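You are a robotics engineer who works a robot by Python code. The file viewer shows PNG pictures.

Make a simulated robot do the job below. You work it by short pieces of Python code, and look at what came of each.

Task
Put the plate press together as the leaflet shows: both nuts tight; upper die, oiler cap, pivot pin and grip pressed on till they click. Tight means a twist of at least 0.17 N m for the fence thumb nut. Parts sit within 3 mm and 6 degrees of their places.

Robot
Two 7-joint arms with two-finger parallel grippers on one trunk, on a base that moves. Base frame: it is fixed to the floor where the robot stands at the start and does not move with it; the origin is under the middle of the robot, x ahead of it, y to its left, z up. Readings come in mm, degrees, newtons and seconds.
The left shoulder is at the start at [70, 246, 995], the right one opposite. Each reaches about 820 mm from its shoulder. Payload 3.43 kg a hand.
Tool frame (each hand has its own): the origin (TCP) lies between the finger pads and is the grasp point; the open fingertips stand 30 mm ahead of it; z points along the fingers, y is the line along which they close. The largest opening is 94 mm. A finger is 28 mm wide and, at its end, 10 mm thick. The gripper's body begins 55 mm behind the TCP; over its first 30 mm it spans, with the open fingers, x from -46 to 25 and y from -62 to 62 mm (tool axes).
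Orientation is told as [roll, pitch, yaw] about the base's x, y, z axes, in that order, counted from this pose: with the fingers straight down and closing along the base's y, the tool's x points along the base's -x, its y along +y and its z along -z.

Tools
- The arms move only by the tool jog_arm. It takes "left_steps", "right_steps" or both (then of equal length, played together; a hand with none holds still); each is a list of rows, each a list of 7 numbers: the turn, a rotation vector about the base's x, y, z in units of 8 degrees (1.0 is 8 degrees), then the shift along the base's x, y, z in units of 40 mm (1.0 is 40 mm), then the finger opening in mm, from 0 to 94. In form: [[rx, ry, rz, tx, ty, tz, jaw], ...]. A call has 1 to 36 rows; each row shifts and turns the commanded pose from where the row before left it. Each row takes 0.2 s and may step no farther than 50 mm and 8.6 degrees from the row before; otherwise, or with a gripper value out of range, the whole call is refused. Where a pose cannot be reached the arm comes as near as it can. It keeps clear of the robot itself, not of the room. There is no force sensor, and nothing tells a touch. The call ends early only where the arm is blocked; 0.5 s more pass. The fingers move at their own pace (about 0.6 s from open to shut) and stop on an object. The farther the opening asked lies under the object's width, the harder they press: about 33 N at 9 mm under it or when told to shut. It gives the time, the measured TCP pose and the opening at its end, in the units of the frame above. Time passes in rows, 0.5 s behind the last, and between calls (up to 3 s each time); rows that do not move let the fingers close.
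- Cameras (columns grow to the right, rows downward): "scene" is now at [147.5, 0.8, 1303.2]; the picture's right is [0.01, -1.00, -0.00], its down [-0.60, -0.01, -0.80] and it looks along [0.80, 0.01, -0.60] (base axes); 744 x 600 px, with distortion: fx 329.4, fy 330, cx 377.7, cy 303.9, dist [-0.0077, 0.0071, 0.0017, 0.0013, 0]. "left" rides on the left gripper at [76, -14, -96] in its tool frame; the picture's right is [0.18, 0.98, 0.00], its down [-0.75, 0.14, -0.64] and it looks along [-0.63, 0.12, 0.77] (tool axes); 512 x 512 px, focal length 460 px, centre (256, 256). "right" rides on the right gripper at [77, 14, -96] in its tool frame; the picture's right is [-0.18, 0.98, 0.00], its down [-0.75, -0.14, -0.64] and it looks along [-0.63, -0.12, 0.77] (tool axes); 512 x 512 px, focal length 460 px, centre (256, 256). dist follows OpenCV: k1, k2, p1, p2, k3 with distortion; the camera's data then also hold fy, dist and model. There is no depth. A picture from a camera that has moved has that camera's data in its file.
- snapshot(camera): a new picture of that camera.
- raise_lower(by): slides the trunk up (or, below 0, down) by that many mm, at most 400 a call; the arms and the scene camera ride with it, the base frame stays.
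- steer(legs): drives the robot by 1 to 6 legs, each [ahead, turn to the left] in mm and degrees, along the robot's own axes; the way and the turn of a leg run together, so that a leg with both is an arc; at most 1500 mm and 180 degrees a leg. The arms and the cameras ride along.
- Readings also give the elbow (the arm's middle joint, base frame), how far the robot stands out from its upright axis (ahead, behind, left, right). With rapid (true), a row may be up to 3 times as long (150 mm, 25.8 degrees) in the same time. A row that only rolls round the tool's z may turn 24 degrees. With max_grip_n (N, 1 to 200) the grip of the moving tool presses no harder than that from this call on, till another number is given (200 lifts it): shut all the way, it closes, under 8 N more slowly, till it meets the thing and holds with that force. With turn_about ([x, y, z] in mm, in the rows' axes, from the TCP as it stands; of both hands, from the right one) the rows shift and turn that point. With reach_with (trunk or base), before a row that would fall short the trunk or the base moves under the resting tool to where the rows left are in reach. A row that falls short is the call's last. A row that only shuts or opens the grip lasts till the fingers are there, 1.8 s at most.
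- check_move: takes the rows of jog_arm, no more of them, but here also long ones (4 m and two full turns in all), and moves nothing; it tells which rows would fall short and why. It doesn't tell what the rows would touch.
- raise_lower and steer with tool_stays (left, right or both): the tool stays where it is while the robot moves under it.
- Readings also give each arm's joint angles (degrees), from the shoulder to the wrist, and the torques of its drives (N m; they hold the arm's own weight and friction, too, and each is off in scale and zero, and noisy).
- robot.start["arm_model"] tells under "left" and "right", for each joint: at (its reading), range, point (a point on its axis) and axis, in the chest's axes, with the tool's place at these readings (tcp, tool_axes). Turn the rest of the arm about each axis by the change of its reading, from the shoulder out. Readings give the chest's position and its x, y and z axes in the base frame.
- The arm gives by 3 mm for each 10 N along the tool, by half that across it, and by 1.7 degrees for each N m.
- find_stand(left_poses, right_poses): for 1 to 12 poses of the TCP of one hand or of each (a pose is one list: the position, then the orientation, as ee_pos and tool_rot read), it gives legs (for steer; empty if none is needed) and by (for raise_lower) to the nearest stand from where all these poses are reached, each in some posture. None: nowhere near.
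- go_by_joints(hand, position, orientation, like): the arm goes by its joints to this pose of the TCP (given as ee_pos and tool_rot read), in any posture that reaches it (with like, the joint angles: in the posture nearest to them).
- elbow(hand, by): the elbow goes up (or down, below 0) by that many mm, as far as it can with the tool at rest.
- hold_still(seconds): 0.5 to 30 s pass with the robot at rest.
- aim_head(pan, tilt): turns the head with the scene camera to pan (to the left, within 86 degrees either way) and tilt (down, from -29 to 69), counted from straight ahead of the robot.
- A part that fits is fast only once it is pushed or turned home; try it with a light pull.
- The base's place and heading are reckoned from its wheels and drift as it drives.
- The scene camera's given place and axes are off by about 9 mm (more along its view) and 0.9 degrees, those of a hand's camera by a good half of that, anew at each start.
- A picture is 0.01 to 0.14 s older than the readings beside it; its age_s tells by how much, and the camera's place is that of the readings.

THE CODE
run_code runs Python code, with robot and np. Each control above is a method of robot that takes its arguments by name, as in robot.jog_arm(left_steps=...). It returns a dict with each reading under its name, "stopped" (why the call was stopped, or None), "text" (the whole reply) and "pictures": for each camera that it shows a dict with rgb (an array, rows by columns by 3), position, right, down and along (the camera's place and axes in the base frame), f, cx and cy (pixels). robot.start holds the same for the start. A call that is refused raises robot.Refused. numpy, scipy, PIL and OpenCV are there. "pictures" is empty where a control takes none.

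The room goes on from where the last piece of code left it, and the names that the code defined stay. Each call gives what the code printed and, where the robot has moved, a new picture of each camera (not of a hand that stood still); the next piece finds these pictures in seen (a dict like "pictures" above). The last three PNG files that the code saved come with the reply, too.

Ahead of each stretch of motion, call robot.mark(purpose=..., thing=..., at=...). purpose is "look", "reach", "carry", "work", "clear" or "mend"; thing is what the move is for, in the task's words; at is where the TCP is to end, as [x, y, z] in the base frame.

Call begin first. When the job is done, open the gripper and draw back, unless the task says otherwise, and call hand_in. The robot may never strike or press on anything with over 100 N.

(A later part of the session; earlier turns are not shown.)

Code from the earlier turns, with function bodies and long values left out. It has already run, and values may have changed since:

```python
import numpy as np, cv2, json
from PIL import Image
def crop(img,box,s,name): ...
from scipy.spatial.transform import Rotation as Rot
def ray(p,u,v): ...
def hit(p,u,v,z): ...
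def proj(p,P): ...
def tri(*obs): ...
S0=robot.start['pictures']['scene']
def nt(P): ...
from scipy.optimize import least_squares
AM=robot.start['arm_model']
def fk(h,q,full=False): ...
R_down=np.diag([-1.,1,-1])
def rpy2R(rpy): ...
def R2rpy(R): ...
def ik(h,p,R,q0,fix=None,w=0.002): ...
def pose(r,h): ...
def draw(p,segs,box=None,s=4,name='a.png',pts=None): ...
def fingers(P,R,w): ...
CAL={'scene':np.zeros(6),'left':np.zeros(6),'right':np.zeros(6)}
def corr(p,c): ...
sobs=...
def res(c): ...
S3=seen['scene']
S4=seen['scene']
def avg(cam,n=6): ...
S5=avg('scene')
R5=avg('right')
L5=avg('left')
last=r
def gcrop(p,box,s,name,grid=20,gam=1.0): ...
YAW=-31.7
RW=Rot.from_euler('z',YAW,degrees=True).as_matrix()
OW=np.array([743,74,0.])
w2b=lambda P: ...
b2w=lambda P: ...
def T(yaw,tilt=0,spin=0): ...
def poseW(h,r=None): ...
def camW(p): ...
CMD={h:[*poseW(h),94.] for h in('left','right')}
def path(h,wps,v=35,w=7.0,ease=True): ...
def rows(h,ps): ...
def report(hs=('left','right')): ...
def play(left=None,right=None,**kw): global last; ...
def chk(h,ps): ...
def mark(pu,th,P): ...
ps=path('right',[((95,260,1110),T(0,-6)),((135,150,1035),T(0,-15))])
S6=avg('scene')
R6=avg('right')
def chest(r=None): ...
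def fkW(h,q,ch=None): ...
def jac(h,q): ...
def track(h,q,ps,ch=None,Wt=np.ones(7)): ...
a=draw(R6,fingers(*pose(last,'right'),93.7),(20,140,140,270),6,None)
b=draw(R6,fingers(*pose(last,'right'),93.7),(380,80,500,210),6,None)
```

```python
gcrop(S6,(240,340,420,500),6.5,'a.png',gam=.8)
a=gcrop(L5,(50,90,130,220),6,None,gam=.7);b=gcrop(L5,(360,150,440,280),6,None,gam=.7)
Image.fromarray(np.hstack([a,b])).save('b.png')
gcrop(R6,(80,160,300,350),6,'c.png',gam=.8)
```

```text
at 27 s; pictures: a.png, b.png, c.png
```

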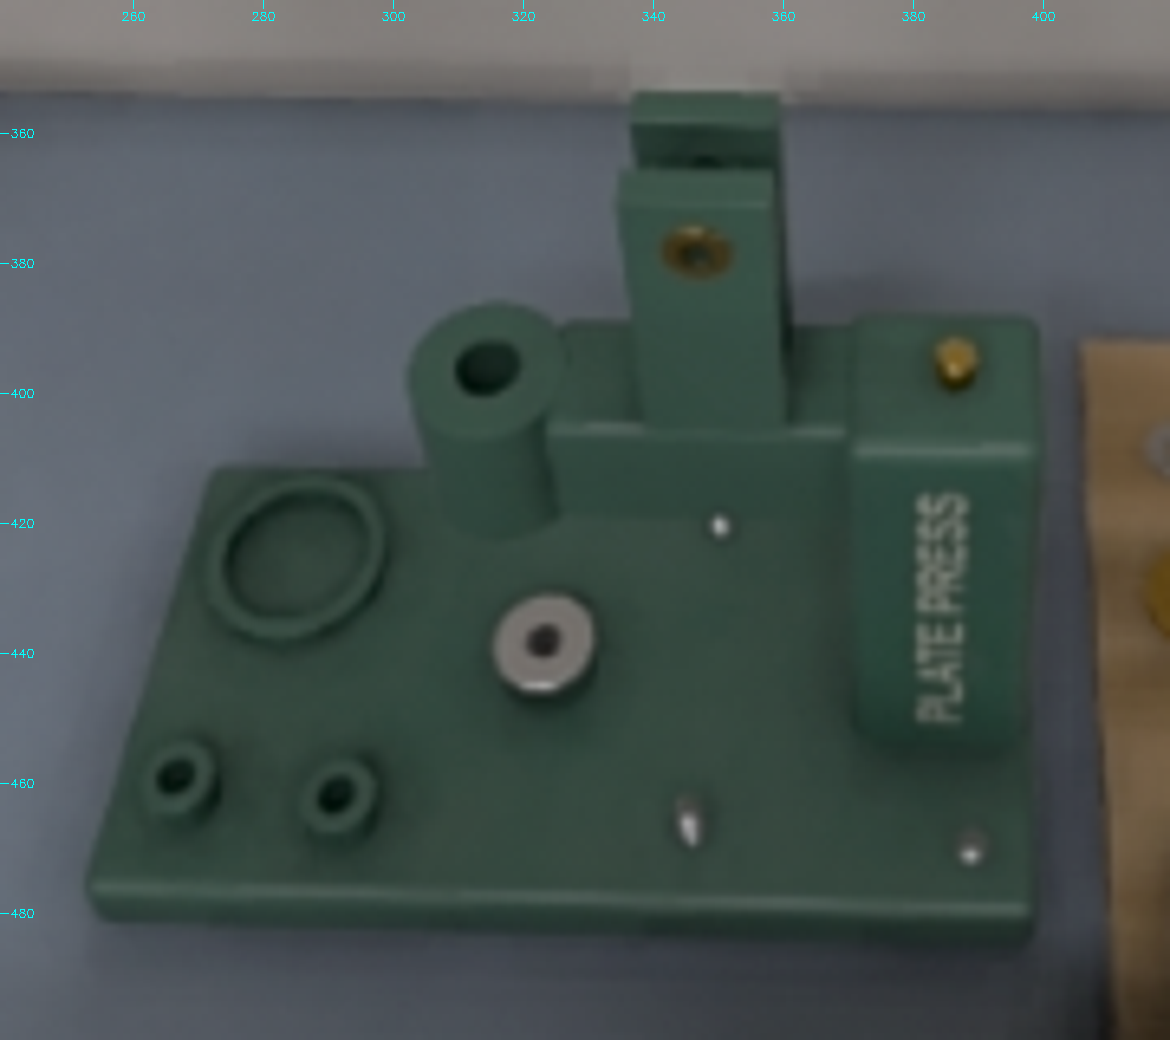

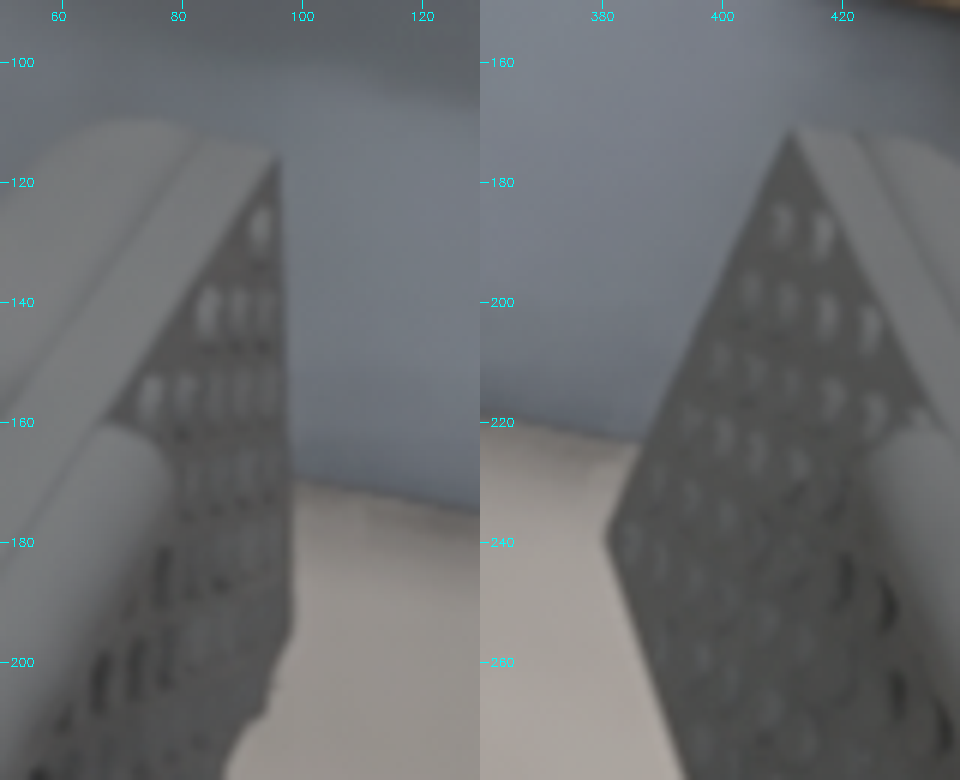

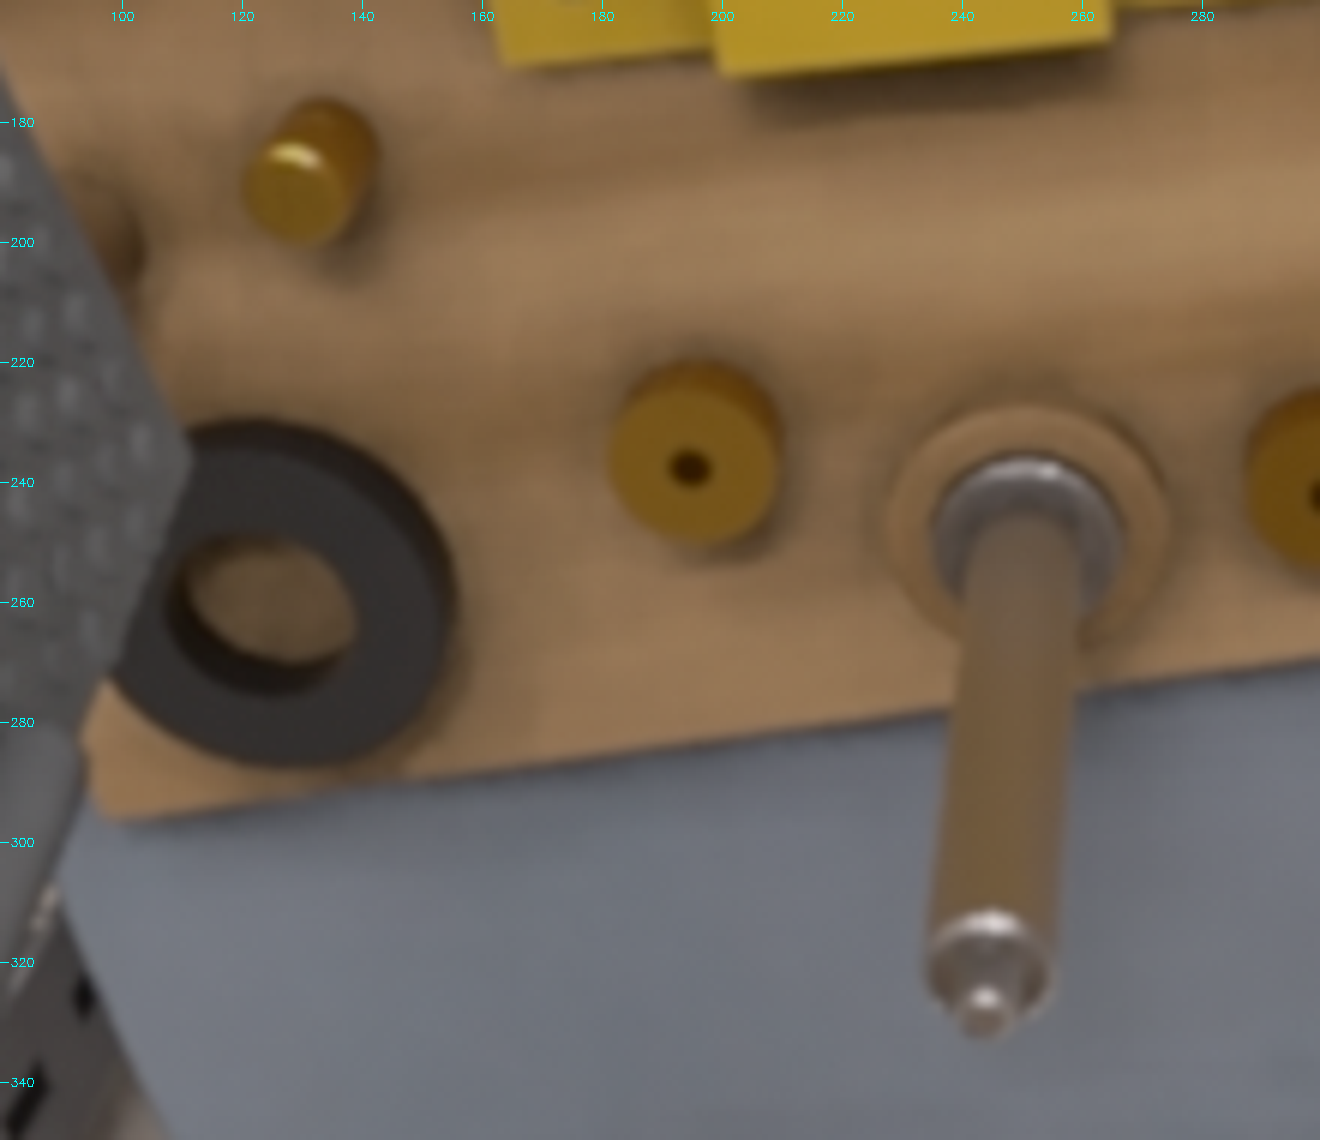

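```python
PICS={};OBS={};TOOL={}
def addpic(name,cam,p,r=None):
    PICS[name]=(cam,camW(p))
    TOOL[name]={h:(*poseW(h,r),(r or last)[h+'_grip_width']) for h in('left','right')}
r5={'left_ee_pos':[1196.7,453.1,1159.3],'left_tool_rot':[0,0,-30.2],'right_ee_pos':[1009.0,345.0,1124.6],'right_tool_rot':[0.1,0,-30.1],'left_grip_width':93.8,'right_grip_width':93.7}
addpic('S5','scene',S5,r5);addpic('R5','right',R5,r5);addpic('L5','left',L5,r5);addpic('S6','scene',S6);addpic('R6','right',R6)
def ob(pic,**k):
    for n,uv in k.items(): OBS.setdefault(n,{})[pic]=np.array(uv,float)
ob('R6',fh2=(174.6,155),fh1=(288.7,143.6),washerA=(399.3,212.4),seat=(396.8,154.8),cap=(343.4,183),nutA=(301.2,241.9),wpeg=(314.3,168),ldie=(304.7,85),peg1=(215.7,100),peg2=(131,116),bolt=(497.5,32.5),
 fc1=(303,127),fc2=(304.5,156.5),fb1=(261.3,135.8),fb2=(264.5,165.8),fb3=(194.5,142.8),fb4=(199,172.3),nutB=(194.5,237.7),udie=(128.7,192),ring=(123,262),ramtip=(243.4,329),grip=(54.7,54.5),spring=(44,126.5))
ob('R5',washerA=(216.7,180.7),cap=(160,156.5),nutA=(134,205.3),fh1=(108.2,122.8),fh2=(10.6,131),seat=(199.9,134.6),wpeg=(133.3,144),ldie=(104,76),peg1=(30,87),bolt=(263.5,35),
 fc1=(118,108.7),fc2=(124.4,133.8),fb1=(80,117.5),fb2=(87.5,143.3),fb3=(22.3,122.7),fb4=(31.5,147.7),anvil=(422,76),studF=(363,23),oiler=(287.5,184),cl1=(384,244),cl2=(383,280))
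ob('S5',washerA=(420.5,409),seat=(424.5,430.7),cap=(445.7,423.5),nutA=(462.4,402.8),fh1=(468.5,444.2),fh2=(519,448.2),ldie=(465,463.5),peg1=(502,464),peg2=(539.5,465),nutB=(509,411.7),udie=(539,436),ring=(541.7,407.5),
 fb1=(481.7,448.3),fb2=(479.7,435.7),fb3=(510.3,450),fb4=(508,438),ramtip=(494.7,369),grip=(573.2,485),spring=(577.5,467),anvil=(323,438.4),oiler=(386,394.3))
ob('S6',anvil=(323.1,438),oiler=(386.5,394),studF=(345.3,465),bolt=(388.8,469),cl1=(358.3,365.5),cl2=(359.3,353.7))
# fingertip pad corners: (pic, hand, tool xyz sign x, sign y, uv)
FOBS=[('R6','right',1,-1,(75,162.7)),('R6','right',-1,-1,(112,236)),('R6','right',1,1,(412,103)),('R6','right',-1,1,(409,193)),
('L5','left',1,-1,(96.3,115)),('L5','left',-1,-1,(98.5,195.5)),('L5','left',1,1,(411.3,171)),('L5','left',-1,1,(380.3,240))]
def fproj(p,P):
    X=np.atleast_2d(P)-p['position'];z=X@p['along'];x=X@p['right']/z;y=X@p['down']/z
    if p.get('dist') is not None:
        k1,k2,p1,p2,k3=p['dist'];r2=x*x+y*y;g=1+k1*r2+k2*r2*r2
        x,y=x*g+2*p1*x*y+p2*(r2+2*x*x),y*g+p1*(r2+2*y*y)+2*p2*x*y
    return np.stack([x*p['f']+p['cx'],y*p.get('fy',p['f'])+p['cy']],1)
PT={};PD={};FG=np.zeros(3);EXTRA=[];SIG={}
def cam(name): c,p=PICS[name];return corr(p,CAL[c]+PD.get(name,0))
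def BA(verbose=True,use_old_scene=True,sp=(.06,.3)):
    global FG
    names=[n for n in OBS if len(OBS[n])>=2];pn=list(PICS)
    for n in names:
        if n not in PT: PT[n]=tri(*[(cam(k),*uv) for k,uv in OBS[n].items()])[0]
    cs=['scene','left','right']
    x0=np.concatenate([CAL[c] for c in cs]+[FG]+[PD.get(k,np.zeros(6)) for k in pn]+[PT[n] for n in names])
    per={k:[(i,OBS[n][k],SIG.get(n,1)) for i,n in enumerate(names) if k in OBS[n]] for k in pn}
    def f(x,info=False):
        cal=dict(zip(cs,x[:18].reshape(3,6)));fg=x[18:21];pd=x[21:21+6*len(pn)].reshape(-1,6);X=x[21+6*len(pn):].reshape(-1,3)
        e=[];inf=[]
        for j,k in enumerate(pn):
            if not per[k]:continue
            c,p=PICS[k];cp=corr(p,cal[c]+pd[j]);idx=[a[0] for a in per[k]]
            d=fproj(cp,X[idx])-np.array([a[1] for a in per[k]]);e.append((d/.5/np.array([a[2] for a in per[k]])[:,None]).ravel())
            if info: inf+=[(k,names[i],dd) for i,dd in zip(idx,d)]
        for k,h,sx,sy,uv in FOBS:
            c,p=PICS[k];P,R,w=TOOL[k][h];d=fproj(corr(p,cal[c]),P+R@[sx*(14+fg[0]),sy*(w/2+fg[1]),30+fg[2]])[0]-uv;e.append(d/1.0)
            if info: inf.append((k,'finger',d))
        if use_old_scene: e+=[(fproj(corr(p,cal['scene']),P)[0]-uv)/2.5 for p,P,uv in sobs]
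        for c in cs: e.append(cal[c]/(np.array([.9]*3+[9]*3)*(1 if c=='scene' else .6)))
        e.append(fg/[1,1.5,1]);e.append((pd/([sp[0]]*3+[sp[1]]*3)).ravel())
        D=dict(zip(names,X))
        for g in EXTRA: e.append(np.atleast_1d(g(D)))
        return inf if info else np.concatenate(e)
    s=least_squares(f,x0,loss='soft_l1',f_scale=2,x_scale='jac',max_nfev=25);x=s.x
    for i,c in enumerate(cs):CAL[c]=x[6*i:6*i+6]
    FG=x[18:21]
    for j,k in enumerate(pn):PD[k]=x[21+6*j:27+6*j]
    for i,n in enumerate(names):PT[n]=x[21+6*len(pn)+3*i:24+6*len(pn)+3*i]
    sd=np.sqrt(np.diag(np.linalg.inv(s.jac.T@s.jac)))
    for i,c in enumerate(cs):print(c,np.round(CAL[c],2).tolist(),np.round(sd[6*i:6*i+6],2).tolist())
    print('finger',FG,'cost',round(s.cost,1))
    print('outliers',[(k,n,d) for k,n,d in f(x,True) if np.abs(d).max()>1.2])
    if verbose:
        for i,n in enumerate(names):print(n,PT[n],'+-',sd[21+6*len(pn)+3*i:24+6*len(pn)+3*i],len(OBS[n]))
for n in('ldie','peg1','peg2','grip','spring','bolt','studF','udie'):SIG[n]=2.5
BA()
```

```text
scene [1.03, -0.12, 0.16, 4.8, -7.86, 14.6] [0.39, 0.28, 0.18, 2.78, 2.77, 1.29]
left [-0.03, 0.04, -0.15, 1.31, 2.33, -2.6] [0.49, 0.47, 0.2, 1.41, 1.41, 2.23]
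right [0.29, -0.32, -0.26, 5.59, 5.21, 7.01] [0.39, 0.25, 0.16, 0.74, 1.06, 2.05]
finger [0.2 2.1 0.2] cost 16.0
outliers [('S5', 'spring', array([ 1.5, -0.4])), ('R6', 'finger', array([ 0.4, -1.4]))]
fh2 [158.6 133.6 823.1] +- [2.1 1.5 4. ] 3
fh1 [165.4 224.3 822.1] +- [2.1 1.2 3.5] 3
washerA [240.7 307.7 818.6] +- [2.4 1.3 3.5] 3
seat [186.1 305.  829.3] +- [2.1 1.2 3.2] 3
cap [202.3 262.7 828.4] +- [2.2 1.2 3.4] 3
nutA [248.  222.6 832. ] +- [2.4 1.3 3.8] 3
wpeg [186.9 241.5 826.3] +- [2.1 1.2 3.5] 2
ldie [121.4 241.6 837.5] +- [2.  1.3 4.2] 3
peg1 [120.4 177.8 837.9] +- [2.  1.6 4.7] 3
peg2 [120.3 114.7 841.2] +- [2.5 3.1 8.2] 2
bolt [112.5 373.9 829.6] +- [2.1 1.3 3.7] 3
fc1 [154.8 237.  820.6] +- [2.  1.2 3.4] 2
fc2 [177.8 235.1 822. ] +- [2.1 1.2 3.5] 2
fb1 [153.6 204.8 830.2] +- [2.  1.2 3.5] 3
fb2 [176.3 203.5 833.6] +- [2.  1.2 3.6] 3
fb3 [149.4 154.  833.1] +- [2.  1.3 3.8] 3
fb4 [172.3 152.  834.8] +- [2.1 1.4 3.8] 3
nutB [228.4 134.  833.6] +- [3.8 2.3 7. ] 2
udie [181.   89.4 828.4] +- [ 4.9  5.1 12.2] 2
ring [247.   60.3 822.9] +- [5.4 4.7 9.5] 2
ramtip [255.6 176.8 930.7] +- [4.6 1.6 6.1] 2
grip [ 70.3  95.5 884.7] +- [1.6 2.6 5.7] 2
spring [114.9  53.5 850.2] +- [2.4 4.2 7.8] 2
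anvil [160.3 495.2 840.3] +- [3.5 1.9 7. ] 3
studF [115.1 450.  834.3] +- [ 4.   2.2 11.9] 2
oiler [161.2 380.4 976.3] +- [4.6 0.7 7.4] 3
cl1 [ 149.8  420.9 1057. ] +- [7.1 1.8 8.7] 2
cl2 [ 172.6  421.  1056.1] +- [8.4 1.8 9. ] 2
at 27 s; pictures: none, as the robot has not moved
```

```python
def box(lo,hi,P=np.zeros(3),R=np.eye(3)):
    (a,b,c),(d,e,f)=lo,hi
    L=[[(a,b,c),(d,b,c),(d,e,c),(a,e,c),(a,b,c)],[(a,b,f),(d,b,f),(d,e,f),(a,e,f),(a,b,f)]]+[[(x,y,c),(x,y,f)] for x in(a,d) for y in(b,e)]
    return [np.array(l,float)@R.T+P for l in L]
def circ(C,r,ax=(0,0,1),n=40):
    ax=np.array(ax,float);ax/=np.linalg.norm(ax);u=np.cross(ax,[1,0,0] if abs(ax[0])<.9 else [0,1,0]);u/=np.linalg.norm(u);v=np.cross(ax,u)
    a=np.linspace(0,2*np.pi,n+1);return np.array(C,float)+r*(np.outer(np.cos(a),u)+np.outer(np.sin(a),v))
CAMT={}
for h,k in(('right','R6'),('left','L5')):
    P,R,w=TOOL[k][h];c=cam(k);CAMT[h]=(R.T@(c['position']-P),R.T@np.array([c['right'],c['down'],c['along']]).T);print(h,CAMT[h][0])
def gsegs(h,P,R,w):
    s=fingers(P,R,w+4)+box((-46,-62,-85),(25,62,-55),P,R)
    cp,cR=CAMT[h];s+=box((-21,-21,-23),(21,21,0),P+R@cp,R@cR)
    s+=[circ(P+R@[0,0,-135],40,R[:,2])]
    return s
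ims=[]
ims.append(draw(cam('S5'),gsegs('right',*TOOL['S5']['right']),(320,250,480,410),4,None))
ims.append(draw(cam('S5'),gsegs('left',*TOOL['S5']['left']),(160,165,320,325),4,None))
ims.append(draw(cam('S6'),gsegs('right',*TOOL['S6']['right']),(455,260,615,420),4,None))
ims.append(draw(corr(S3,CAL['scene']),gsegs('right',np.array([399.9,-24.4,1003.8]),rpy2R([.1,.2,.1]),94),(520,250,744,474),640/224,None))
Image.fromarray(np.vstack([np.hstack(ims[:2]),np.hstack(ims[2:])])).point(lambda v:255*(v/255)**.7).save('a.png')
c=cam('S6')
def hitn(p,u,v,val,ax=0):
    o,d=ray(p,u,v);return o+d*(val-o[ax])/d[ax]
print('bore',hitn(c,314.5,396,161),'boss front top',hitn(c,312,406.5,143),'boss bottom',hitn(c,315,422.5,143))
print('arm',hitn(c,335,405.5,146),hitn(c,335,419,146),'col',hitn(c,371,409,141),hitn(c,398.5,409,141),hitn(c,372,454,141),'pin hole',hitn(c,346.7,378.2,143))
```

```text
right [ 68.7  17.3 -93. ]
left [ 76.7 -13.  -99.5]
bore [161.  495.7 967.8] boss front top [143.  496.7 965.8] boss bottom [143.  497.6 920.6]
arm [146.  461.  965.2] [146.  464.2 927.3] col [141.  404.2 965.3] [141.  361.5 966.8] [141.  404.6 823.9] pin hole [ 143.   437.8 1036.8]
at 27 s; pictures: a.png
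```

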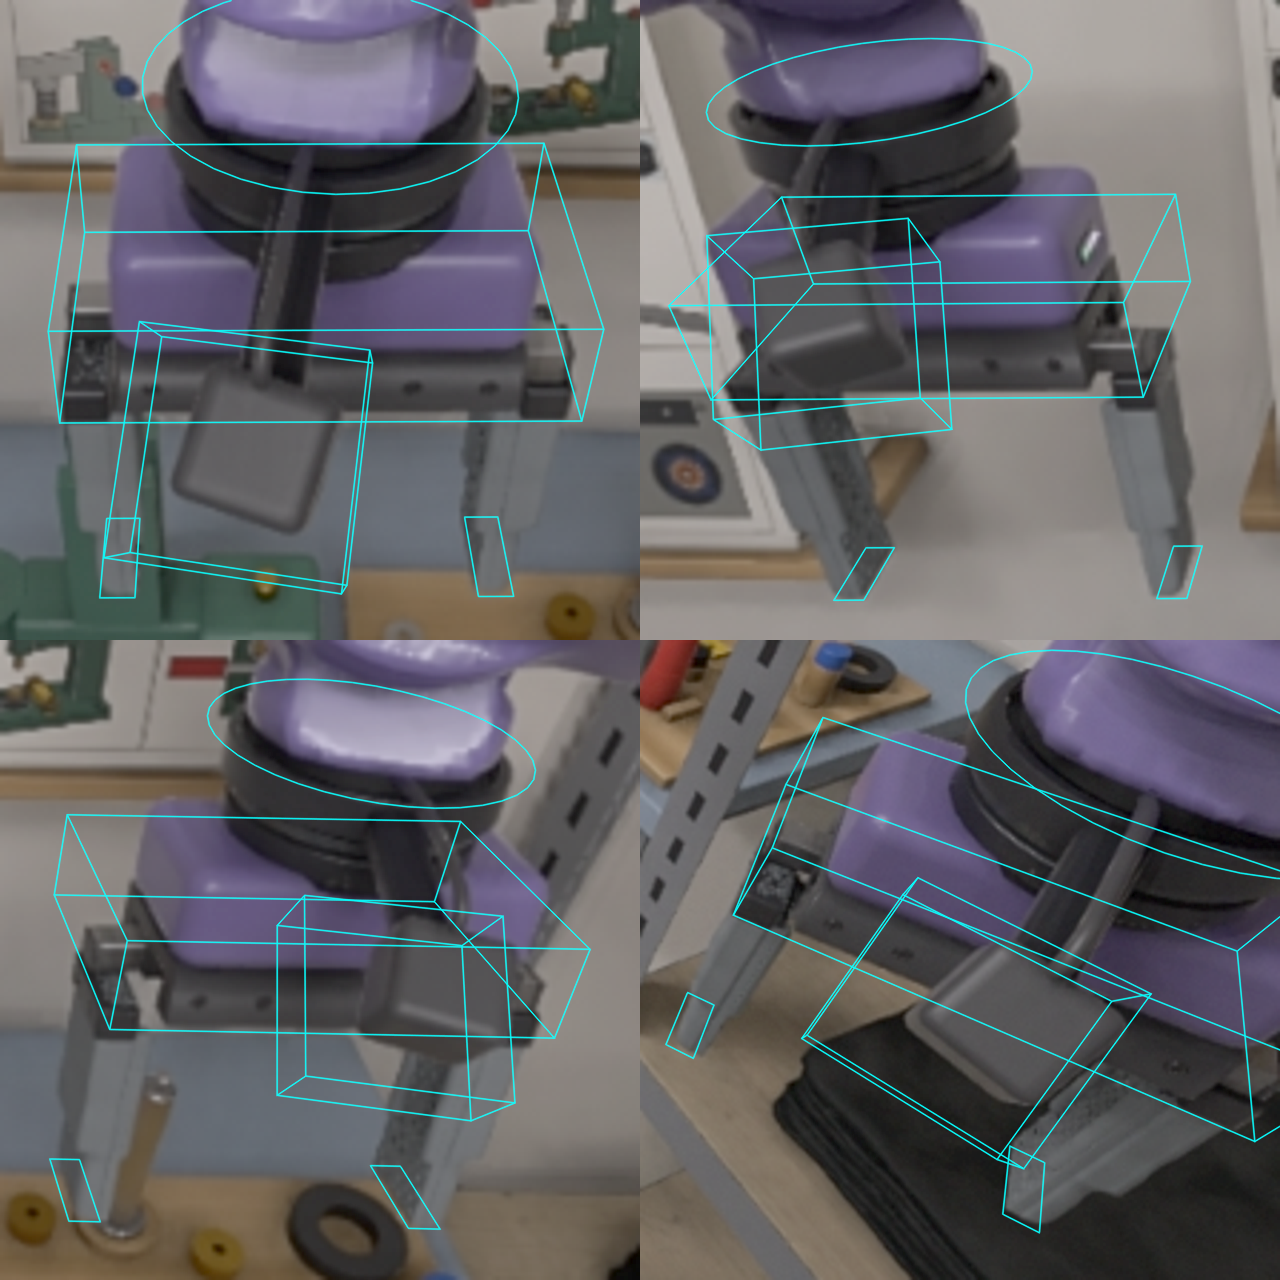

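```python
c5=cam('S5');c6=cam('S6');l5=cam('L5');r6=cam('R6');r5c=cam('R5')
c4=camW(corr(S4,CAL['scene']));c0=camW(corr(S0,CAL['scene']));c3=camW(corr(S3,CAL['scene']))
print('ledge L front top corner',tri((c5,311,291),(l5,134,272)))
print('ledge R',tri((c5,576,294),(c4,710,349)))
print('leaflet TL',tri((c5,303,83),(c4,459,156)),'TR',tri((c5,630,81),(c4,744,148)))
print('thread tray BR corner',tri((c5,217,387),(l5,417,143)),'FR',hit(c5,151,526,815))
print('press base BL',tri((c6,272.5,412),(l5,301,50)),'cup ring',tri((c6,285.3,425.3),(l5,271,8)))
print('bench back',[hit(c5,*uv,805) for uv in[(250,354),(540,358)]],hit(l5,240,195,805),hit(r6,300,356,805))
print('bench front',[hit(c5,*uv,805) for uv in[(0,541),(638,560)]])
print('white spool',hit(c5,188,402,815),hitn(c5,174,369,255),'pole',hit(c5,167,430,815),hitn(c5,83,307,hit(c5,167,430,815)[0]))
print('back post',[hit(c5,*uv,640) for uv in[(555,396)]],hitn(c5,620,265,330),hitn(c5,744,30,330))
print('washerB',hit(c5,563,530.5,819),'cup',tri((c5,432.7,480.5),(r6,389,17)),'pin',hit(c5,559,436,817),hitn(c5,565,424,hit(c5,559,436,817)[0]))
print('lever',[hit(c5,*uv,845) for uv in[(395,511),(416.5,505),(416.5,512),(541,509),(544,515.5)]])
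gcrop(L5,(0,0,512,330),2.5,'a.png',gam=.8)
```

```text
ledge L front top corner (array([ 294.1,  513.6, 1072.7]), [5.0, 5.0])
ledge R (array([ 354.7,    9.5, 1038.9]), [11.8, 11.8])
leaflet TL (array([ 314.9,  472.9, 1371.1]), [12.8, 12.8]) TR (array([ 440.1,   21.4, 1369.2]), [7.1, 7.1])
thread tray BR corner (array([286.5, 753.2, 817.4]), [0.8, 0.8]) FR [ 22.5 750.7 815. ]
press base BL (array([222.2, 610.1, 824.6]), [0.3, 0.3]) cup ring (array([195. , 576.8, 822.8]), [0.5, 0.5])
bench back [array([396.1, 717.7, 805. ]), array([398.4,   3.8, 805. ])] [395.5 588.  805. ] [398.1 202.5 805. ]
bench front [array([  3.4, 980.5, 805. ]), array([  0.7,   1.9, 805. ])]
white spool [248.8 800.2 815. ] [255.  794.  914.7] pole [184.5 811.4 815. ] [ 184.5  799.7 1129.1]
back post [array([408.9, -90.8, 640. ])] [ 330.   -12.4 1114.4] [ 330.    -6.5 1417.5]
washerB [ 30.8 104.1 819. ] cup (array([ 89.5, 300.8, 841.9]), [0.6, 0.6]) pin [188.5  46.1 817. ] [188.5  49.2 858.7]
lever [array([ 42.1, 364.7, 845. ]), array([ 51.3, 330.9, 845. ]), array([ 41.5, 331.6, 845. ]), array([ 50.5, 138.4, 845. ]), array([ 41.7, 137.1, 845. ])]
at 27 s; pictures: a.png
```

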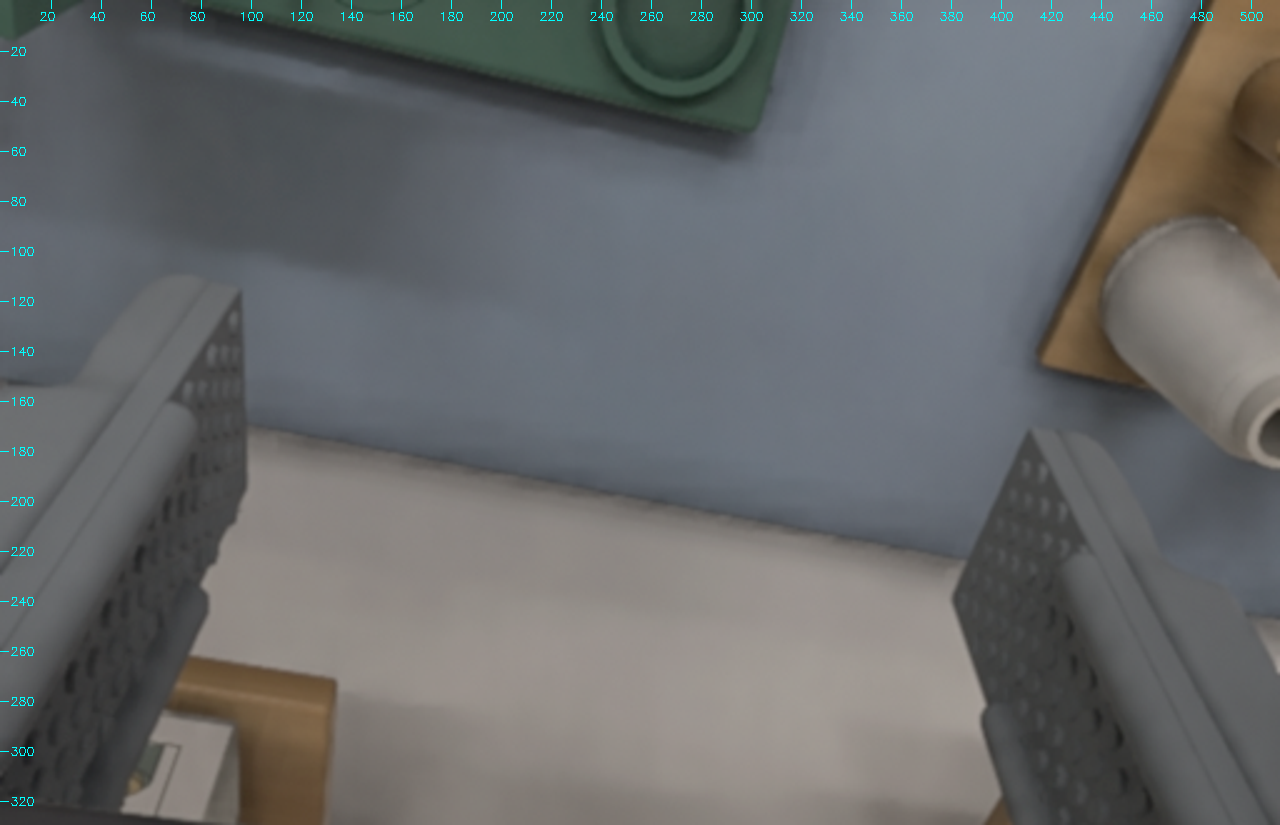

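```python
def B(n0,n1,t0,t1,z0,z1): return ('b',np.array([n0,t0,z0.__float__()]),np.array([n1,t1,z1.__float__()]))
def Cy(n,t,r,z0,z1): return ('c',np.array([n,t,r,z0,z1],float))
def sdf(o,X):
    if o[0]=='b':
        d=np.maximum(o[1]-X,X-o[2])
    else:
        n,t,r,z0,z1=o[1];d=np.stack([np.hypot(X[:,0]-n,X[:,1]-t)-r,np.maximum(z0-X[:,2],X[:,2]-z1)],1)
    return np.linalg.norm(np.maximum(d,0),axis=1)+np.minimum(d.max(1),0)
ENV=dict(bench=B(0,397,0,1560,770,805),tray=B(20,283,20,346,805,817),wall=B(400,900,-900,2000,0,2500),ledge=B(300,400,20,515,1035,1080),leaf=B(325,400,20,490,1080,1375),ledge2=B(300,400,660,1200,1035,1080),leaf2=B(325,400,690,1200,1080,1375),
post=B(-110,-70,-95,-52,0,2000),post2=B(355,400,-95,-52,0,2000),topshelf=B(-105,400,-900,-55,1178,1290),ttray=B(20,287,750,1300,805,817),spools=B(215,285,765,1200,817,915),pole=Cy(184,803,10,817,1135),polef=Cy(184,810,24,817,850),tpins=B(30,200,775,1200,817,860),
base=B(97,224,358,611,805,824),col=B(141,181,361,405,824,967),arm=B(146,176,404,495,927,967),boss=Cy(161,495.5,18,920,967),clevis=B(143,179,421,455,967,1057),anvil=Cy(161,495.5,13,824,835),studF=Cy(115,450,3,824,843),studR=Cy(206,450,3,824,843),
cupring=Cy(195,577,24,824,829),sock1=Cy(115,530,10,824,834),sock2=Cy(115,581,10,824,834),oiler=Cy(161,380.4,5,967,978),
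fence=B(148,178,120,238,817,834),ring=Cy(247,60,25,817,826),ldie=Cy(121.4,241.6,11,817,839),peg1=Cy(120.4,177.8,11,817,839),peg2=Cy(120.3,114.7,11,817,839),nutA=Cy(248,222.6,11,817,832),nutB=Cy(228.4,134,11,817,832),
cup=Cy(89.5,301,21,817,843),cap=Cy(202.3,262.7,8,817,829),seat=Cy(186,305,16,817,830),spring=Cy(115,53.5,12,817,853),ram=Cy(255.6,176.8,7,817,931),ramfoot=Cy(255.6,176.8,20,817,828),udie=Cy(181,89.4,7,817,835),pin=Cy(188.5,47,12,817,860),grip=Cy(70.3,95.5,16,817,886),
lever=B(39,54,136,366,817,847),lsup1=B(24,72,152,166,817,830),lsup2=B(24,72,290,304,817,830),wpeg=Cy(187,241.5,6,817,827),wpeg2=Cy(116,303,6,817,827),wpeg3=Cy(78,74,6,817,827))
def boxpts(lo,hi,st=6):
    g=[np.linspace(a,b,max(2,int(np.ceil((b-a)/st))+1)) for a,b in zip(lo,hi)]
    X=np.stack(np.meshgrid(*g,indexing='ij'),-1).reshape(-1,3)
    return X[((X==np.array(lo))|(X==np.array(hi))).any(1)]
def mkbody(h):
    cp,cR=CAMT[h];L=[boxpts((-46,-50,-100),(25,50,-55))]
    L+=[circ((0,0,z),37,n=24) for z in(-105,-115,-125,-135)]+[circ((0,0,z),42,n=24) for z in(-150,-170,-190)]
    L.append(boxpts((-14,-14,-24),(14,14,2))@cR.T+cp)
    a=np.array([34,0,-122.]);b=cp-cR[:,2]*12
    L+=[circ(a+(b-a)*s,10,b-a,8) for s in np.linspace(0,.8,6)]
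    return np.vstack(L)
BODY={h:mkbody(h) for h in CAMT}
FING=np.vstack([boxpts((-14,0,13),(14,12,30),4),boxpts((-14,0,-55),(14,17,13),6),boxpts((-22,0,-75),(22,17,-55))])
def gpts(h,P,R,w):
    f=FING+[0,w/2,0];return np.vstack([f,f*[1,-1,1]])@R.T+P,BODY[h]@R.T+P
def clear(h,P,R,w,skip=(),n=3,tipskip=('tray','base')):
    f,b=gpts(h,P,R,w);out=[]
    for k,o in ENV.items():
        if k in skip: continue
        db=sdf(o,b).min();df=sdf(o,f).min() if k not in tipskip else 99
        out.append((round(min(db,df),1),k+('*' if df<db else '')))
    return [(float(a),b) for a,b in sorted(out)[:n]]
def armclear(h,q,ch=None,n=2):
    t,R,p=fkW(h,q,ch);S=[];Rr=[]
    for a,b,r0,r1 in((p[1],p[3],62,62),(p[3],p[4],68,55),(p[4],p[5],48,52)):
        for s in np.linspace(0,1,7):S.append(a+(b-a)*s);Rr.append(r0+(r1-r0)*s)
    S=np.array(S);Rr=np.array(Rr)
    return sorted([(int((sdf(o,S)-Rr).min()),k) for k,o in ENV.items()])[:n]
def at(G,R,g): return np.array(G,float)-R@np.array(g,float)   # TCP for tool point g placed at G
def gpt(th,up,hh,gap=1.0,x=None):
    "tool point for a grip point hh above the floor, lowest finger corner gap above floor; up: camera on top"
    s,c=np.sin(np.radians(th)),np.cos(np.radians(th))
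    e=max(hh-gap,0)
    if x is None: x=14-e*s
    z=30-(e-(14-x)*s)/max(c,1e-3)
    return np.array([-x if up else x,0,z])
def TT(yaw,th,up=False): return T(yaw,th,180 if up else 0)
ENV['fenceP']=B(103,219,438.5,461.5,824,828);ENV['fenceB']=B(135.5,186.5,438.5,461.5,824,840);ENV['ringP']=Cy(161,495.5,25,824,833);ENV['ldieP']=Cy(161,495.5,10,824,848)
for nm,G in(('front',(115,450,837)),('rear',(206,450,837))):
  for up in(0,1):
    for th in(15,25,35,45,55,62):
        g=gpt(th,up,7.5);ok=[]
        for yaw in range(-180,180,5):
            R=TT(yaw,th,up);P=at(G,R,g);c=clear('right',P,R,27,skip=('studF','studR','fenceP'),n=1)[0][0]
            wr=P-190*R[:,2];cw=min(sdf(o,wr[None])[0] for o in ENV.values())-55
            if c>2.5 and cw>5: ok.append(yaw)
        seg=[];
        for y in ok:
            if seg and y-seg[-1][1]==5: seg[-1][1]=y
            else: seg.append([y,y])
        print(nm,'up' if up else 'dn',th,g,seg)
```

```text
front dn 15 [12.3  0.  23.7] []
front dn 25 [11.3  0.  24.1] []
front dn 35 [10.3  0.  24.7] [[-10, 10]]
front dn 45 [ 9.4  0.  25.4] [[-25, 25]]
front dn 55 [ 8.7  0.  26.3] [[-35, 35]]
front dn 62 [ 8.3  0.  26.9] [[-40, 40]]
front up 15 [-12.3   0.   23.7] []
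front up 25 [-11.3   0.   24.1] []
front up 35 [-10.3   0.   24.7] [[-10, 10]]
front up 45 [-9.4  0.  25.4] [[-25, 25]]
front up 55 [-8.7  0.  26.3] [[-35, 35]]
front up 62 [-8.3  0.  26.9] [[-40, 20]]
rear dn 15 [12.3  0.  23.7] []
rear dn 25 [11.3  0.  24.1] []
rear dn 35 [10.3  0.  24.7] []
rear dn 45 [ 9.4  0.  25.4] []
rear dn 55 [ 8.7  0.  26.3] []
rear dn 62 [ 8.3  0.  26.9] []
rear up 15 [-12.3   0.   23.7] []
rear up 25 [-11.3   0.   24.1] []
rear up 35 [-10.3   0.   24.7] []
rear up 45 [-9.4  0.  25.4] []
rear up 55 [-8.7  0.  26.3] []
rear up 62 [-8.3  0.  26.9] []
at 27 s; pictures: none, as the robot has not moved
```

```python
G=(206,450,837)
for up in(0,1):
  for th in(20,30,45,55,62,68):
    g=gpt(th,up,7.5);print('up' if up else 'dn',th)
    for yaw in(-80,-95,-110,-125,-140,-155,-180):
        R=TT(yaw,th,up);P=at(G,R,g);wr=P-190*R[:,2]
        cw=min((int(sdf(o,wr[None])[0]-55),k) for k,o in ENV.items())
        print('   ',yaw,clear('left',P,R,27,skip=('studF','studR','fenceP')),cw)
```

```text
dn 20
    -80 [(-16.2, 'boss'), (-14.5, 'arm'), (-6.2, 'clevis')] (3, 'clevis')
    -95 [(-16.7, 'boss'), (-14.3, 'arm'), (-6.2, 'clevis')] (10, 'clevis')
    -110 [(-14.6, 'arm'), (-10.1, 'boss'), (-6.8, 'fenceB*')] (16, 'clevis')
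    -125 [(-14.5, 'arm'), (-5.4, 'fenceB*'), (-5.0, 'boss')] (3, 'ledge')
    -140 [(-14.9, 'arm'), (-4.2, 'boss'), (-4.0, 'fenceB*')] (-8, 'ledge')
    -155 [(-9.9, 'arm'), (-7.7, 'boss'), (-2.7, 'fenceB*')] (-17, 'ledge')
    -180 [(-2.3, 'col'), (-0.3, 'boss'), (2.0, 'fenceB*')] (-23, 'ledge')
dn 30
    -80 [(-15.7, 'boss'), (-13.4, 'arm'), (-5.9, 'fenceB*')] (18, 'boss')
    -95 [(-16.5, 'boss'), (-14.3, 'arm'), (-6.2, 'fenceB*')] (28, 'boss')
    -110 [(-14.6, 'arm'), (-10.2, 'boss'), (-5.6, 'fenceB*')] (11, 'ledge')
    -125 [(-13.2, 'arm'), (-5.0, 'boss'), (-3.5, 'fenceB*')] (-13, 'ledge')
    -140 [(-7.2, 'arm'), (-4.2, 'boss'), (-1.7, 'fenceB*')] (-34, 'ledge')
    -155 [(-2.1, 'boss'), (-0.5, 'fenceB*'), (0.3, 'arm')] (-46, 'ledge')
    -180 [(3.0, 'fenceB*'), (5.7, 'ledge'), (11.5, 'ringP*')] (-48, 'ledge')
dn 45
    -80 [(-14.1, 'arm'), (-10.5, 'boss'), (-6.0, 'fenceB*')] (31, 'boss')
    -95 [(-16.7, 'boss'), (-12.4, 'arm'), (-6.1, 'fenceB*')] (46, 'boss')
    -110 [(-10.0, 'boss'), (-7.5, 'arm'), (-5.4, 'fenceB*')] (37, 'ledge')
    -125 [(-3.6, 'boss'), (-1.5, 'fenceB*'), (-0.8, 'arm')] (12, 'ledge')
    -140 [(-0.5, 'fenceB*'), (8.7, 'boss'), (10.5, 'ledge')] (-6, 'ledge')
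    -155 [(2.6, 'fenceB*'), (9.3, 'ledge'), (13.5, 'ringP*')] (-15, 'ledge')
    -180 [(7.4, 'fenceB*'), (9.3, 'ledge'), (16.6, 'ringP*')] (-15, 'ledge')
dn 55
    -80 [(-15.9, 'boss'), (-7.9, 'arm'), (-6.1, 'fenceB*')] (51, 'boss')
    -95 [(-14.7, 'boss'), (-6.1, 'fenceB*'), (-2.0, 'arm')] (55, 'ledge2')
    -110 [(-6.9, 'boss'), (-4.9, 'fenceB*'), (3.2, 'arm')] (34, 'ledge2')
    -125 [(-0.7, 'fenceB*'), (9.1, 'boss'), (10.5, 'ringP*')] (40, 'wall')
    -140 [(0.8, 'fenceB*'), (13.4, 'ringP*'), (24.7, 'boss')] (7, 'wall')
    -155 [(5.3, 'fenceB*'), (10.0, 'wall'), (14.3, 'ringP*')] (-17, 'wall')
    -180 [(-2.3, 'wall'), (10.8, 'fenceB*'), (19.2, 'ringP*')] (-33, 'wall')
dn 62
    -80 [(-8.7, 'boss'), (-6.6, 'base'), (-6.3, 'fenceB*')] (66, 'boss')
    -95 [(-6.1, 'base'), (-6.0, 'boss'), (-6.0, 'fenceB*')] (65, 'ledge2')
    -110 [(-4.5, 'fenceB*'), (2.5, 'base'), (3.0, 'boss')] (44, 'ledge2')
    -125 [(-0.3, 'fenceB*'), (9.4, 'ringP*'), (10.3, 'bench')] (31, 'wall')
    -140 [(2.2, 'fenceB*'), (10.3, 'bench'), (13.5, 'ringP*')] (-4, 'wall')
    -155 [(-1.3, 'wall'), (7.1, 'fenceB*'), (10.3, 'bench')] (-31, 'wall')
    -180 [(-13.4, 'wall'), (10.3, 'bench'), (13.0, 'fenceB*')] (-48, 'wall')
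dn 68
    -80 [(-9.4, 'base'), (-6.9, 'bench'), (-6.7, 'fenceB*')] (52, 'base')
    -95 [(-9.4, 'base'), (-6.9, 'bench'), (-5.9, 'fenceB*')] (53, 'base')
    -110 [(-6.9, 'bench'), (-4.2, 'fenceB*'), (1.8, 'base')] (59, 'ledge2')
    -125 [(-6.9, 'bench'), (0.2, 'fenceB*'), (8.7, 'ringP*')] (25, 'wall')
    -140 [(-6.9, 'bench'), (3.5, 'fenceB*'), (12.4, 'wall')] (-13, 'wall')
    -155 [(-8.7, 'wall'), (-6.9, 'bench'), (8.6, 'fenceB*')] (-41, 'wall')
    -180 [(-20.5, 'wall'), (-6.9, 'bench'), (14.7, 'fenceB*')] (-59, 'wall')
up 20
    -80 [(-16.2, 'boss'), (-13.8, 'arm'), (-5.8, 'fenceB*')] (3, 'clevis')
    -95 [(-16.1, 'boss'), (-13.9, 'arm'), (-6.2, 'fenceB*')] (10, 'clevis')
    -110 [(-15.0, 'arm'), (-10.1, 'boss'), (-6.8, 'fenceB*')] (16, 'clevis')
    -125 [(-12.0, 'arm'), (-5.4, 'fenceB*'), (-5.0, 'boss')] (3, 'ledge')
    -140 [(-5.0, 'arm'), (-4.3, 'clevis'), (-4.2, 'boss')] (-8, 'ledge')
    -155 [(-11.3, 'clevis'), (-2.7, 'fenceB*'), (-0.7, 'boss')] (-17, 'ledge')
    -180 [(-16.2, 'clevis'), (2.0, 'fenceB*'), (5.1, 'ledge')] (-23, 'ledge')
up 30
    -80 [(-16.0, 'boss'), (-13.1, 'arm'), (-5.9, 'fenceB*')] (18, 'boss')
    -95 [(-16.7, 'boss'), (-12.6, 'arm'), (-6.2, 'fenceB*')] (28, 'boss')
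    -110 [(-11.1, 'arm'), (-10.2, 'boss'), (-5.6, 'fenceB*')] (11, 'ledge')
    -125 [(-5.0, 'boss'), (-3.5, 'fenceB*'), (-2.7, 'arm')] (-13, 'ledge')
    -140 [(-1.7, 'fenceB*'), (1.5, 'ledge'), (1.6, 'boss')] (-34, 'ledge')
    -155 [(-1.8, 'clevis'), (-0.5, 'fenceB*'), (1.5, 'ledge')] (-46, 'ledge')
    -180 [(-6.7, 'clevis'), (3.0, 'fenceB*'), (5.7, 'ledge')] (-48, 'ledge')
up 45
    -80 [(-16.2, 'boss'), (-6.0, 'fenceB*'), (-5.0, 'arm')] (31, 'boss')
    -95 [(-10.9, 'boss'), (-6.1, 'fenceB*'), (0.9, 'arm')] (46, 'boss')
    -110 [(-5.4, 'fenceB*'), (-2.7, 'boss'), (6.6, 'arm')] (37, 'ledge')
    -125 [(-1.5, 'fenceB*'), (7.0, 'boss'), (12.1, 'ringP*')] (12, 'ledge')
    -140 [(-0.5, 'fenceB*'), (10.5, 'ledge'), (13.4, 'ringP*')] (-6, 'ledge')
    -155 [(2.6, 'fenceB*'), (9.3, 'ledge'), (13.5, 'ringP*')] (-15, 'ledge')
    -180 [(7.4, 'fenceB*'), (9.3, 'ledge'), (16.6, 'ringP*')] (-15, 'ledge')
up 55
    -80 [(-6.1, 'fenceB*'), (-4.1, 'boss'), (8.9, 'arm')] (51, 'boss')
    -95 [(-6.1, 'fenceB*'), (1.7, 'boss'), (10.8, 'ringP*')] (55, 'ledge2')
    -110 [(-4.9, 'fenceB*'), (9.1, 'ringP*'), (9.4, 'boss')] (34, 'ledge2')
    -125 [(-0.7, 'fenceB*'), (10.5, 'ringP*'), (20.2, 'anvil*')] (40, 'wall')
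    -140 [(0.8, 'fenceB*'), (13.4, 'ringP*'), (25.3, 'ldieP*')] (7, 'wall')
    -155 [(5.3, 'fenceB*'), (10.0, 'wall'), (14.3, 'ringP*')] (-17, 'wall')
    -180 [(-2.3, 'wall'), (10.8, 'fenceB*'), (19.2, 'ringP*')] (-33, 'wall')
up 62
    -80 [(-6.3, 'fenceB*'), (5.4, 'ldieP*'), (7.3, 'boss')] (66, 'boss')
    -95 [(-6.0, 'fenceB*'), (8.7, 'ringP*'), (9.2, 'ldieP*')] (65, 'ledge2')
    -110 [(-4.5, 'fenceB*'), (7.4, 'ringP*'), (13.3, 'cupring')] (44, 'ledge2')
    -125 [(-0.3, 'fenceB*'), (9.4, 'ringP*'), (15.8, 'cupring')] (31, 'wall')
    -140 [(2.2, 'fenceB*'), (13.5, 'ringP*'), (19.3, 'wall')] (-4, 'wall')
    -155 [(-1.3, 'wall'), (7.1, 'fenceB*'), (14.8, 'ringP*')] (-31, 'wall')
    -180 [(-13.4, 'wall'), (13.0, 'fenceB*'), (20.8, 'ringP*')] (-48, 'wall')
up 68
    -80 [(-6.7, 'fenceB*'), (1.6, 'ldieP*'), (8.1, 'cupring')] (52, 'base')
    -95 [(-5.9, 'fenceB*'), (6.5, 'ringP*'), (7.9, 'cupring')] (53, 'base')
    -110 [(-4.2, 'fenceB*'), (3.8, 'cupring'), (6.1, 'ringP*')] (59, 'ledge2')
    -125 [(0.2, 'fenceB*'), (8.7, 'base'), (8.7, 'ringP*')] (25, 'wall')
    -140 [(3.5, 'fenceB*'), (12.4, 'wall'), (13.5, 'ringP*')] (-13, 'wall')
    -155 [(-8.7, 'wall'), (8.6, 'fenceB*'), (15.2, 'ringP*')] (-41, 'wall')
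    -180 [(-20.5, 'wall'), (14.7, 'fenceB*'), (21.9, 'ringP*')] (-59, 'wall')
at 27 s; pictures: none, as the robot has not moved
```

```python
rng=np.random.default_rng(0)
def iks(h,P,R,ch,tries=10,seeds=()):
    rg=np.array(AM[h]['range']);sol=[]
    S=list(seeds)+[[rng.uniform(60,160),rng.uniform(0,70),rng.uniform(10,90),rng.uniform(50,120),rng.uniform(-120,120),rng.choice([-1,1])*rng.uniform(40,130),rng.uniform(-150,150)] for i in range(tries)]
    for s in S:
        o=track(h,s,[(P,R)]*5,ch)[-1]
        if o[1]<.5 and o[2]<.3: sol.append(o[0])
    return sol
def margin(h,q): rg=np.array(AM[h]['range']);return np.minimum(q-rg[:,0],rg[:,1]-q).min()
def gp(G,yaw,th,hh=7,up=True): R=TT(yaw,th,up);return at(G,R,gpt(th,up,hh)),R
KEY=[('right','fence pick',gp((160,160,826),86,50)),('right','fence place',gp((142,450,833),0,50)),('right','ring pick',gp((247,60,822),-25,55)),('right','ring place',gp((161,495,830),0,55)),
('right','nutF+',gp((115,450,837),35,55)),('right','nutF-',gp((115,450,837),-35,55)),('right','washerB',gp((31,104,818),10,45)),
('left','washerB',gp((31,104,818),-30,55)),('left','nutA',gp((248,222,825),-20,60)),('left','rear95',gp((206,450,840),-92,60)),('left','rear140',gp((206,450,840),-140,58)),
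('left','lever',gp((46,290,840),0,0)),('left','leverP',gp((161,590,1037),0,0)),('right','pinP',gp((135,438,1037),0,90)),('right','pinP60',gp((135,438,1037),0,60)),('right','pin',gp((188,47,856),0,0)),('left','grip',gp((70,95,870),-50,60)),('right','cupP',gp((195,577,840),0,30)),('right','udie',gp((161,495,890),0,85))]
for cn,ct in((-290,490),(-330,490)):
    ch=(np.array([cn,ct,1114.]),np.eye(3));print('base',cn,ct)
    for h,n,(P,R) in KEY:
        s=iks(h,P,R,ch,8);s.sort(key=lambda q:-margin(h,q));wr=P-190*R[:,2]
        print('  ',h,n,int(np.linalg.norm(wr-ch[0]-[70,246*(1 if h=='left' else -1),0])),len(s),*( (np.round(s[0]),armclear(h,s[0],ch,1)) if s else ()))
```

```text
base -290 490
code19:32: RuntimeWarning: divide by zero encountered in scalar divide
  q=q+dq*min(1,5/np.abs(dq).max())
   right fence pick 464 4 [105.  82.  50.  96. -14. -73. 100.] [(-52, 'post')]
   right fence place 318 5 [129.  -7.  40. 130.  25.  76. 131.] [(93, 'clevis')]
   right ring pick 367 5 [105.  81.  46. 120.  -6.  66.  83.] [(-35, 'post')]
   right ring place 360 6 [ 103.    6.   54.  121. -114. -103.  -16.] [(63, 'clevis')]
   right nutF+ 265 0
   right nutF- 389 1 [113. -11.  53. 114.  34. 116. 120.] [(73, 'clevis')]
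   right washerB 239 0
   left washerB 579 0
   left nutA 566 5 [ 69. -21.  79.  62.  -9.  74.  68.] [(20, 'col')]
   left rear95 471 7 [ 93.  33.  61.  94.  -3. -33.  94.] [(3, 'pole')]
   left rear140 607 2 [  87.    1.   55.   39.   27. -110.   97.] [(4, 'wall')]
   left lever 530 6 [ 90. -18.  80.  76.  64.  96.  64.] [(29, 'clevis')]
   left leverP 442 5 [124.  34.  73. 101.  84. 106.  29.] [(108, 'pole')]
   right pinP 246 0
   right pinP60 261 1 [  97.   32.   94.  142.  -87. -137.  -28.] [(103, 'topshelf')]
   right pin 467 4 [102.  75.  68.  95.  63.  96. -11.] [(-43, 'post')]
   left grip 544 0
   right cupP 467 6 [98.  2. 70. 95. 40. 86. 76.] [(0, 'clevis')]
   right udie 358 2 [ 87.   8.  56. 122. -67. 152.  59.] [(61, 'col')]
base -330 490
   right fence pick 496 4 [ 81.  76.  78.  86. -15. -77. 104.] [(-44, 'post')]
   right fence place 345 3 [ 57.  32.  93. 124. -28. 113.  51.] [(62, 'grip')]
   right ring pick 401 4 [130.  46.   7. 112.   2.  54. 121.] [(20, 'grip')]
   right ring place 384 5 [109.   3.  49. 115.  11.  90. 107.] [(82, 'clevis')]
   right nutF+ 295 3 [129.   9.  25. 135. -22.  59. 133.] [(85, 'lever')]
   right nutF- 410 4 [104.  -3.  56. 109.  20. 124. 107.] [(79, 'clevis')]
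   right washerB 260 0
   left washerB 587 0
   left nutA 588 0
   left rear95 508 4 [ 89.  29.  65.  83.  -3. -41.  98.] [(22, 'pole')]
   left rear140 645 0
   left lever 552 5 [ 77. -18.  93.  67.  39. 111.  48.] [(45, 'clevis')]
   left leverP 478 4 [117.  31.  78.  91.  76. 112.  22.] [(106, 'pole')]
   right pinP 270 0
   right pinP60 289 1 [150.  19.  54. 136. -95. -78. -35.] [(156, 'post')]
   right pin 504 5 [122.  60.  38.  84.  85.  82. -10.] [(-14, 'post')]
   left grip 558 0
   right cupP 495 7 [ 97.   1.  69.  87. -89. -82. -62.] [(12, 'clevis')]
   right udie 378 4 [ 63.  21.  76. 117. -72. 126.  55.] [(57, 'lever')]
at 27 s; pictures: none, as the robot has not moved
```

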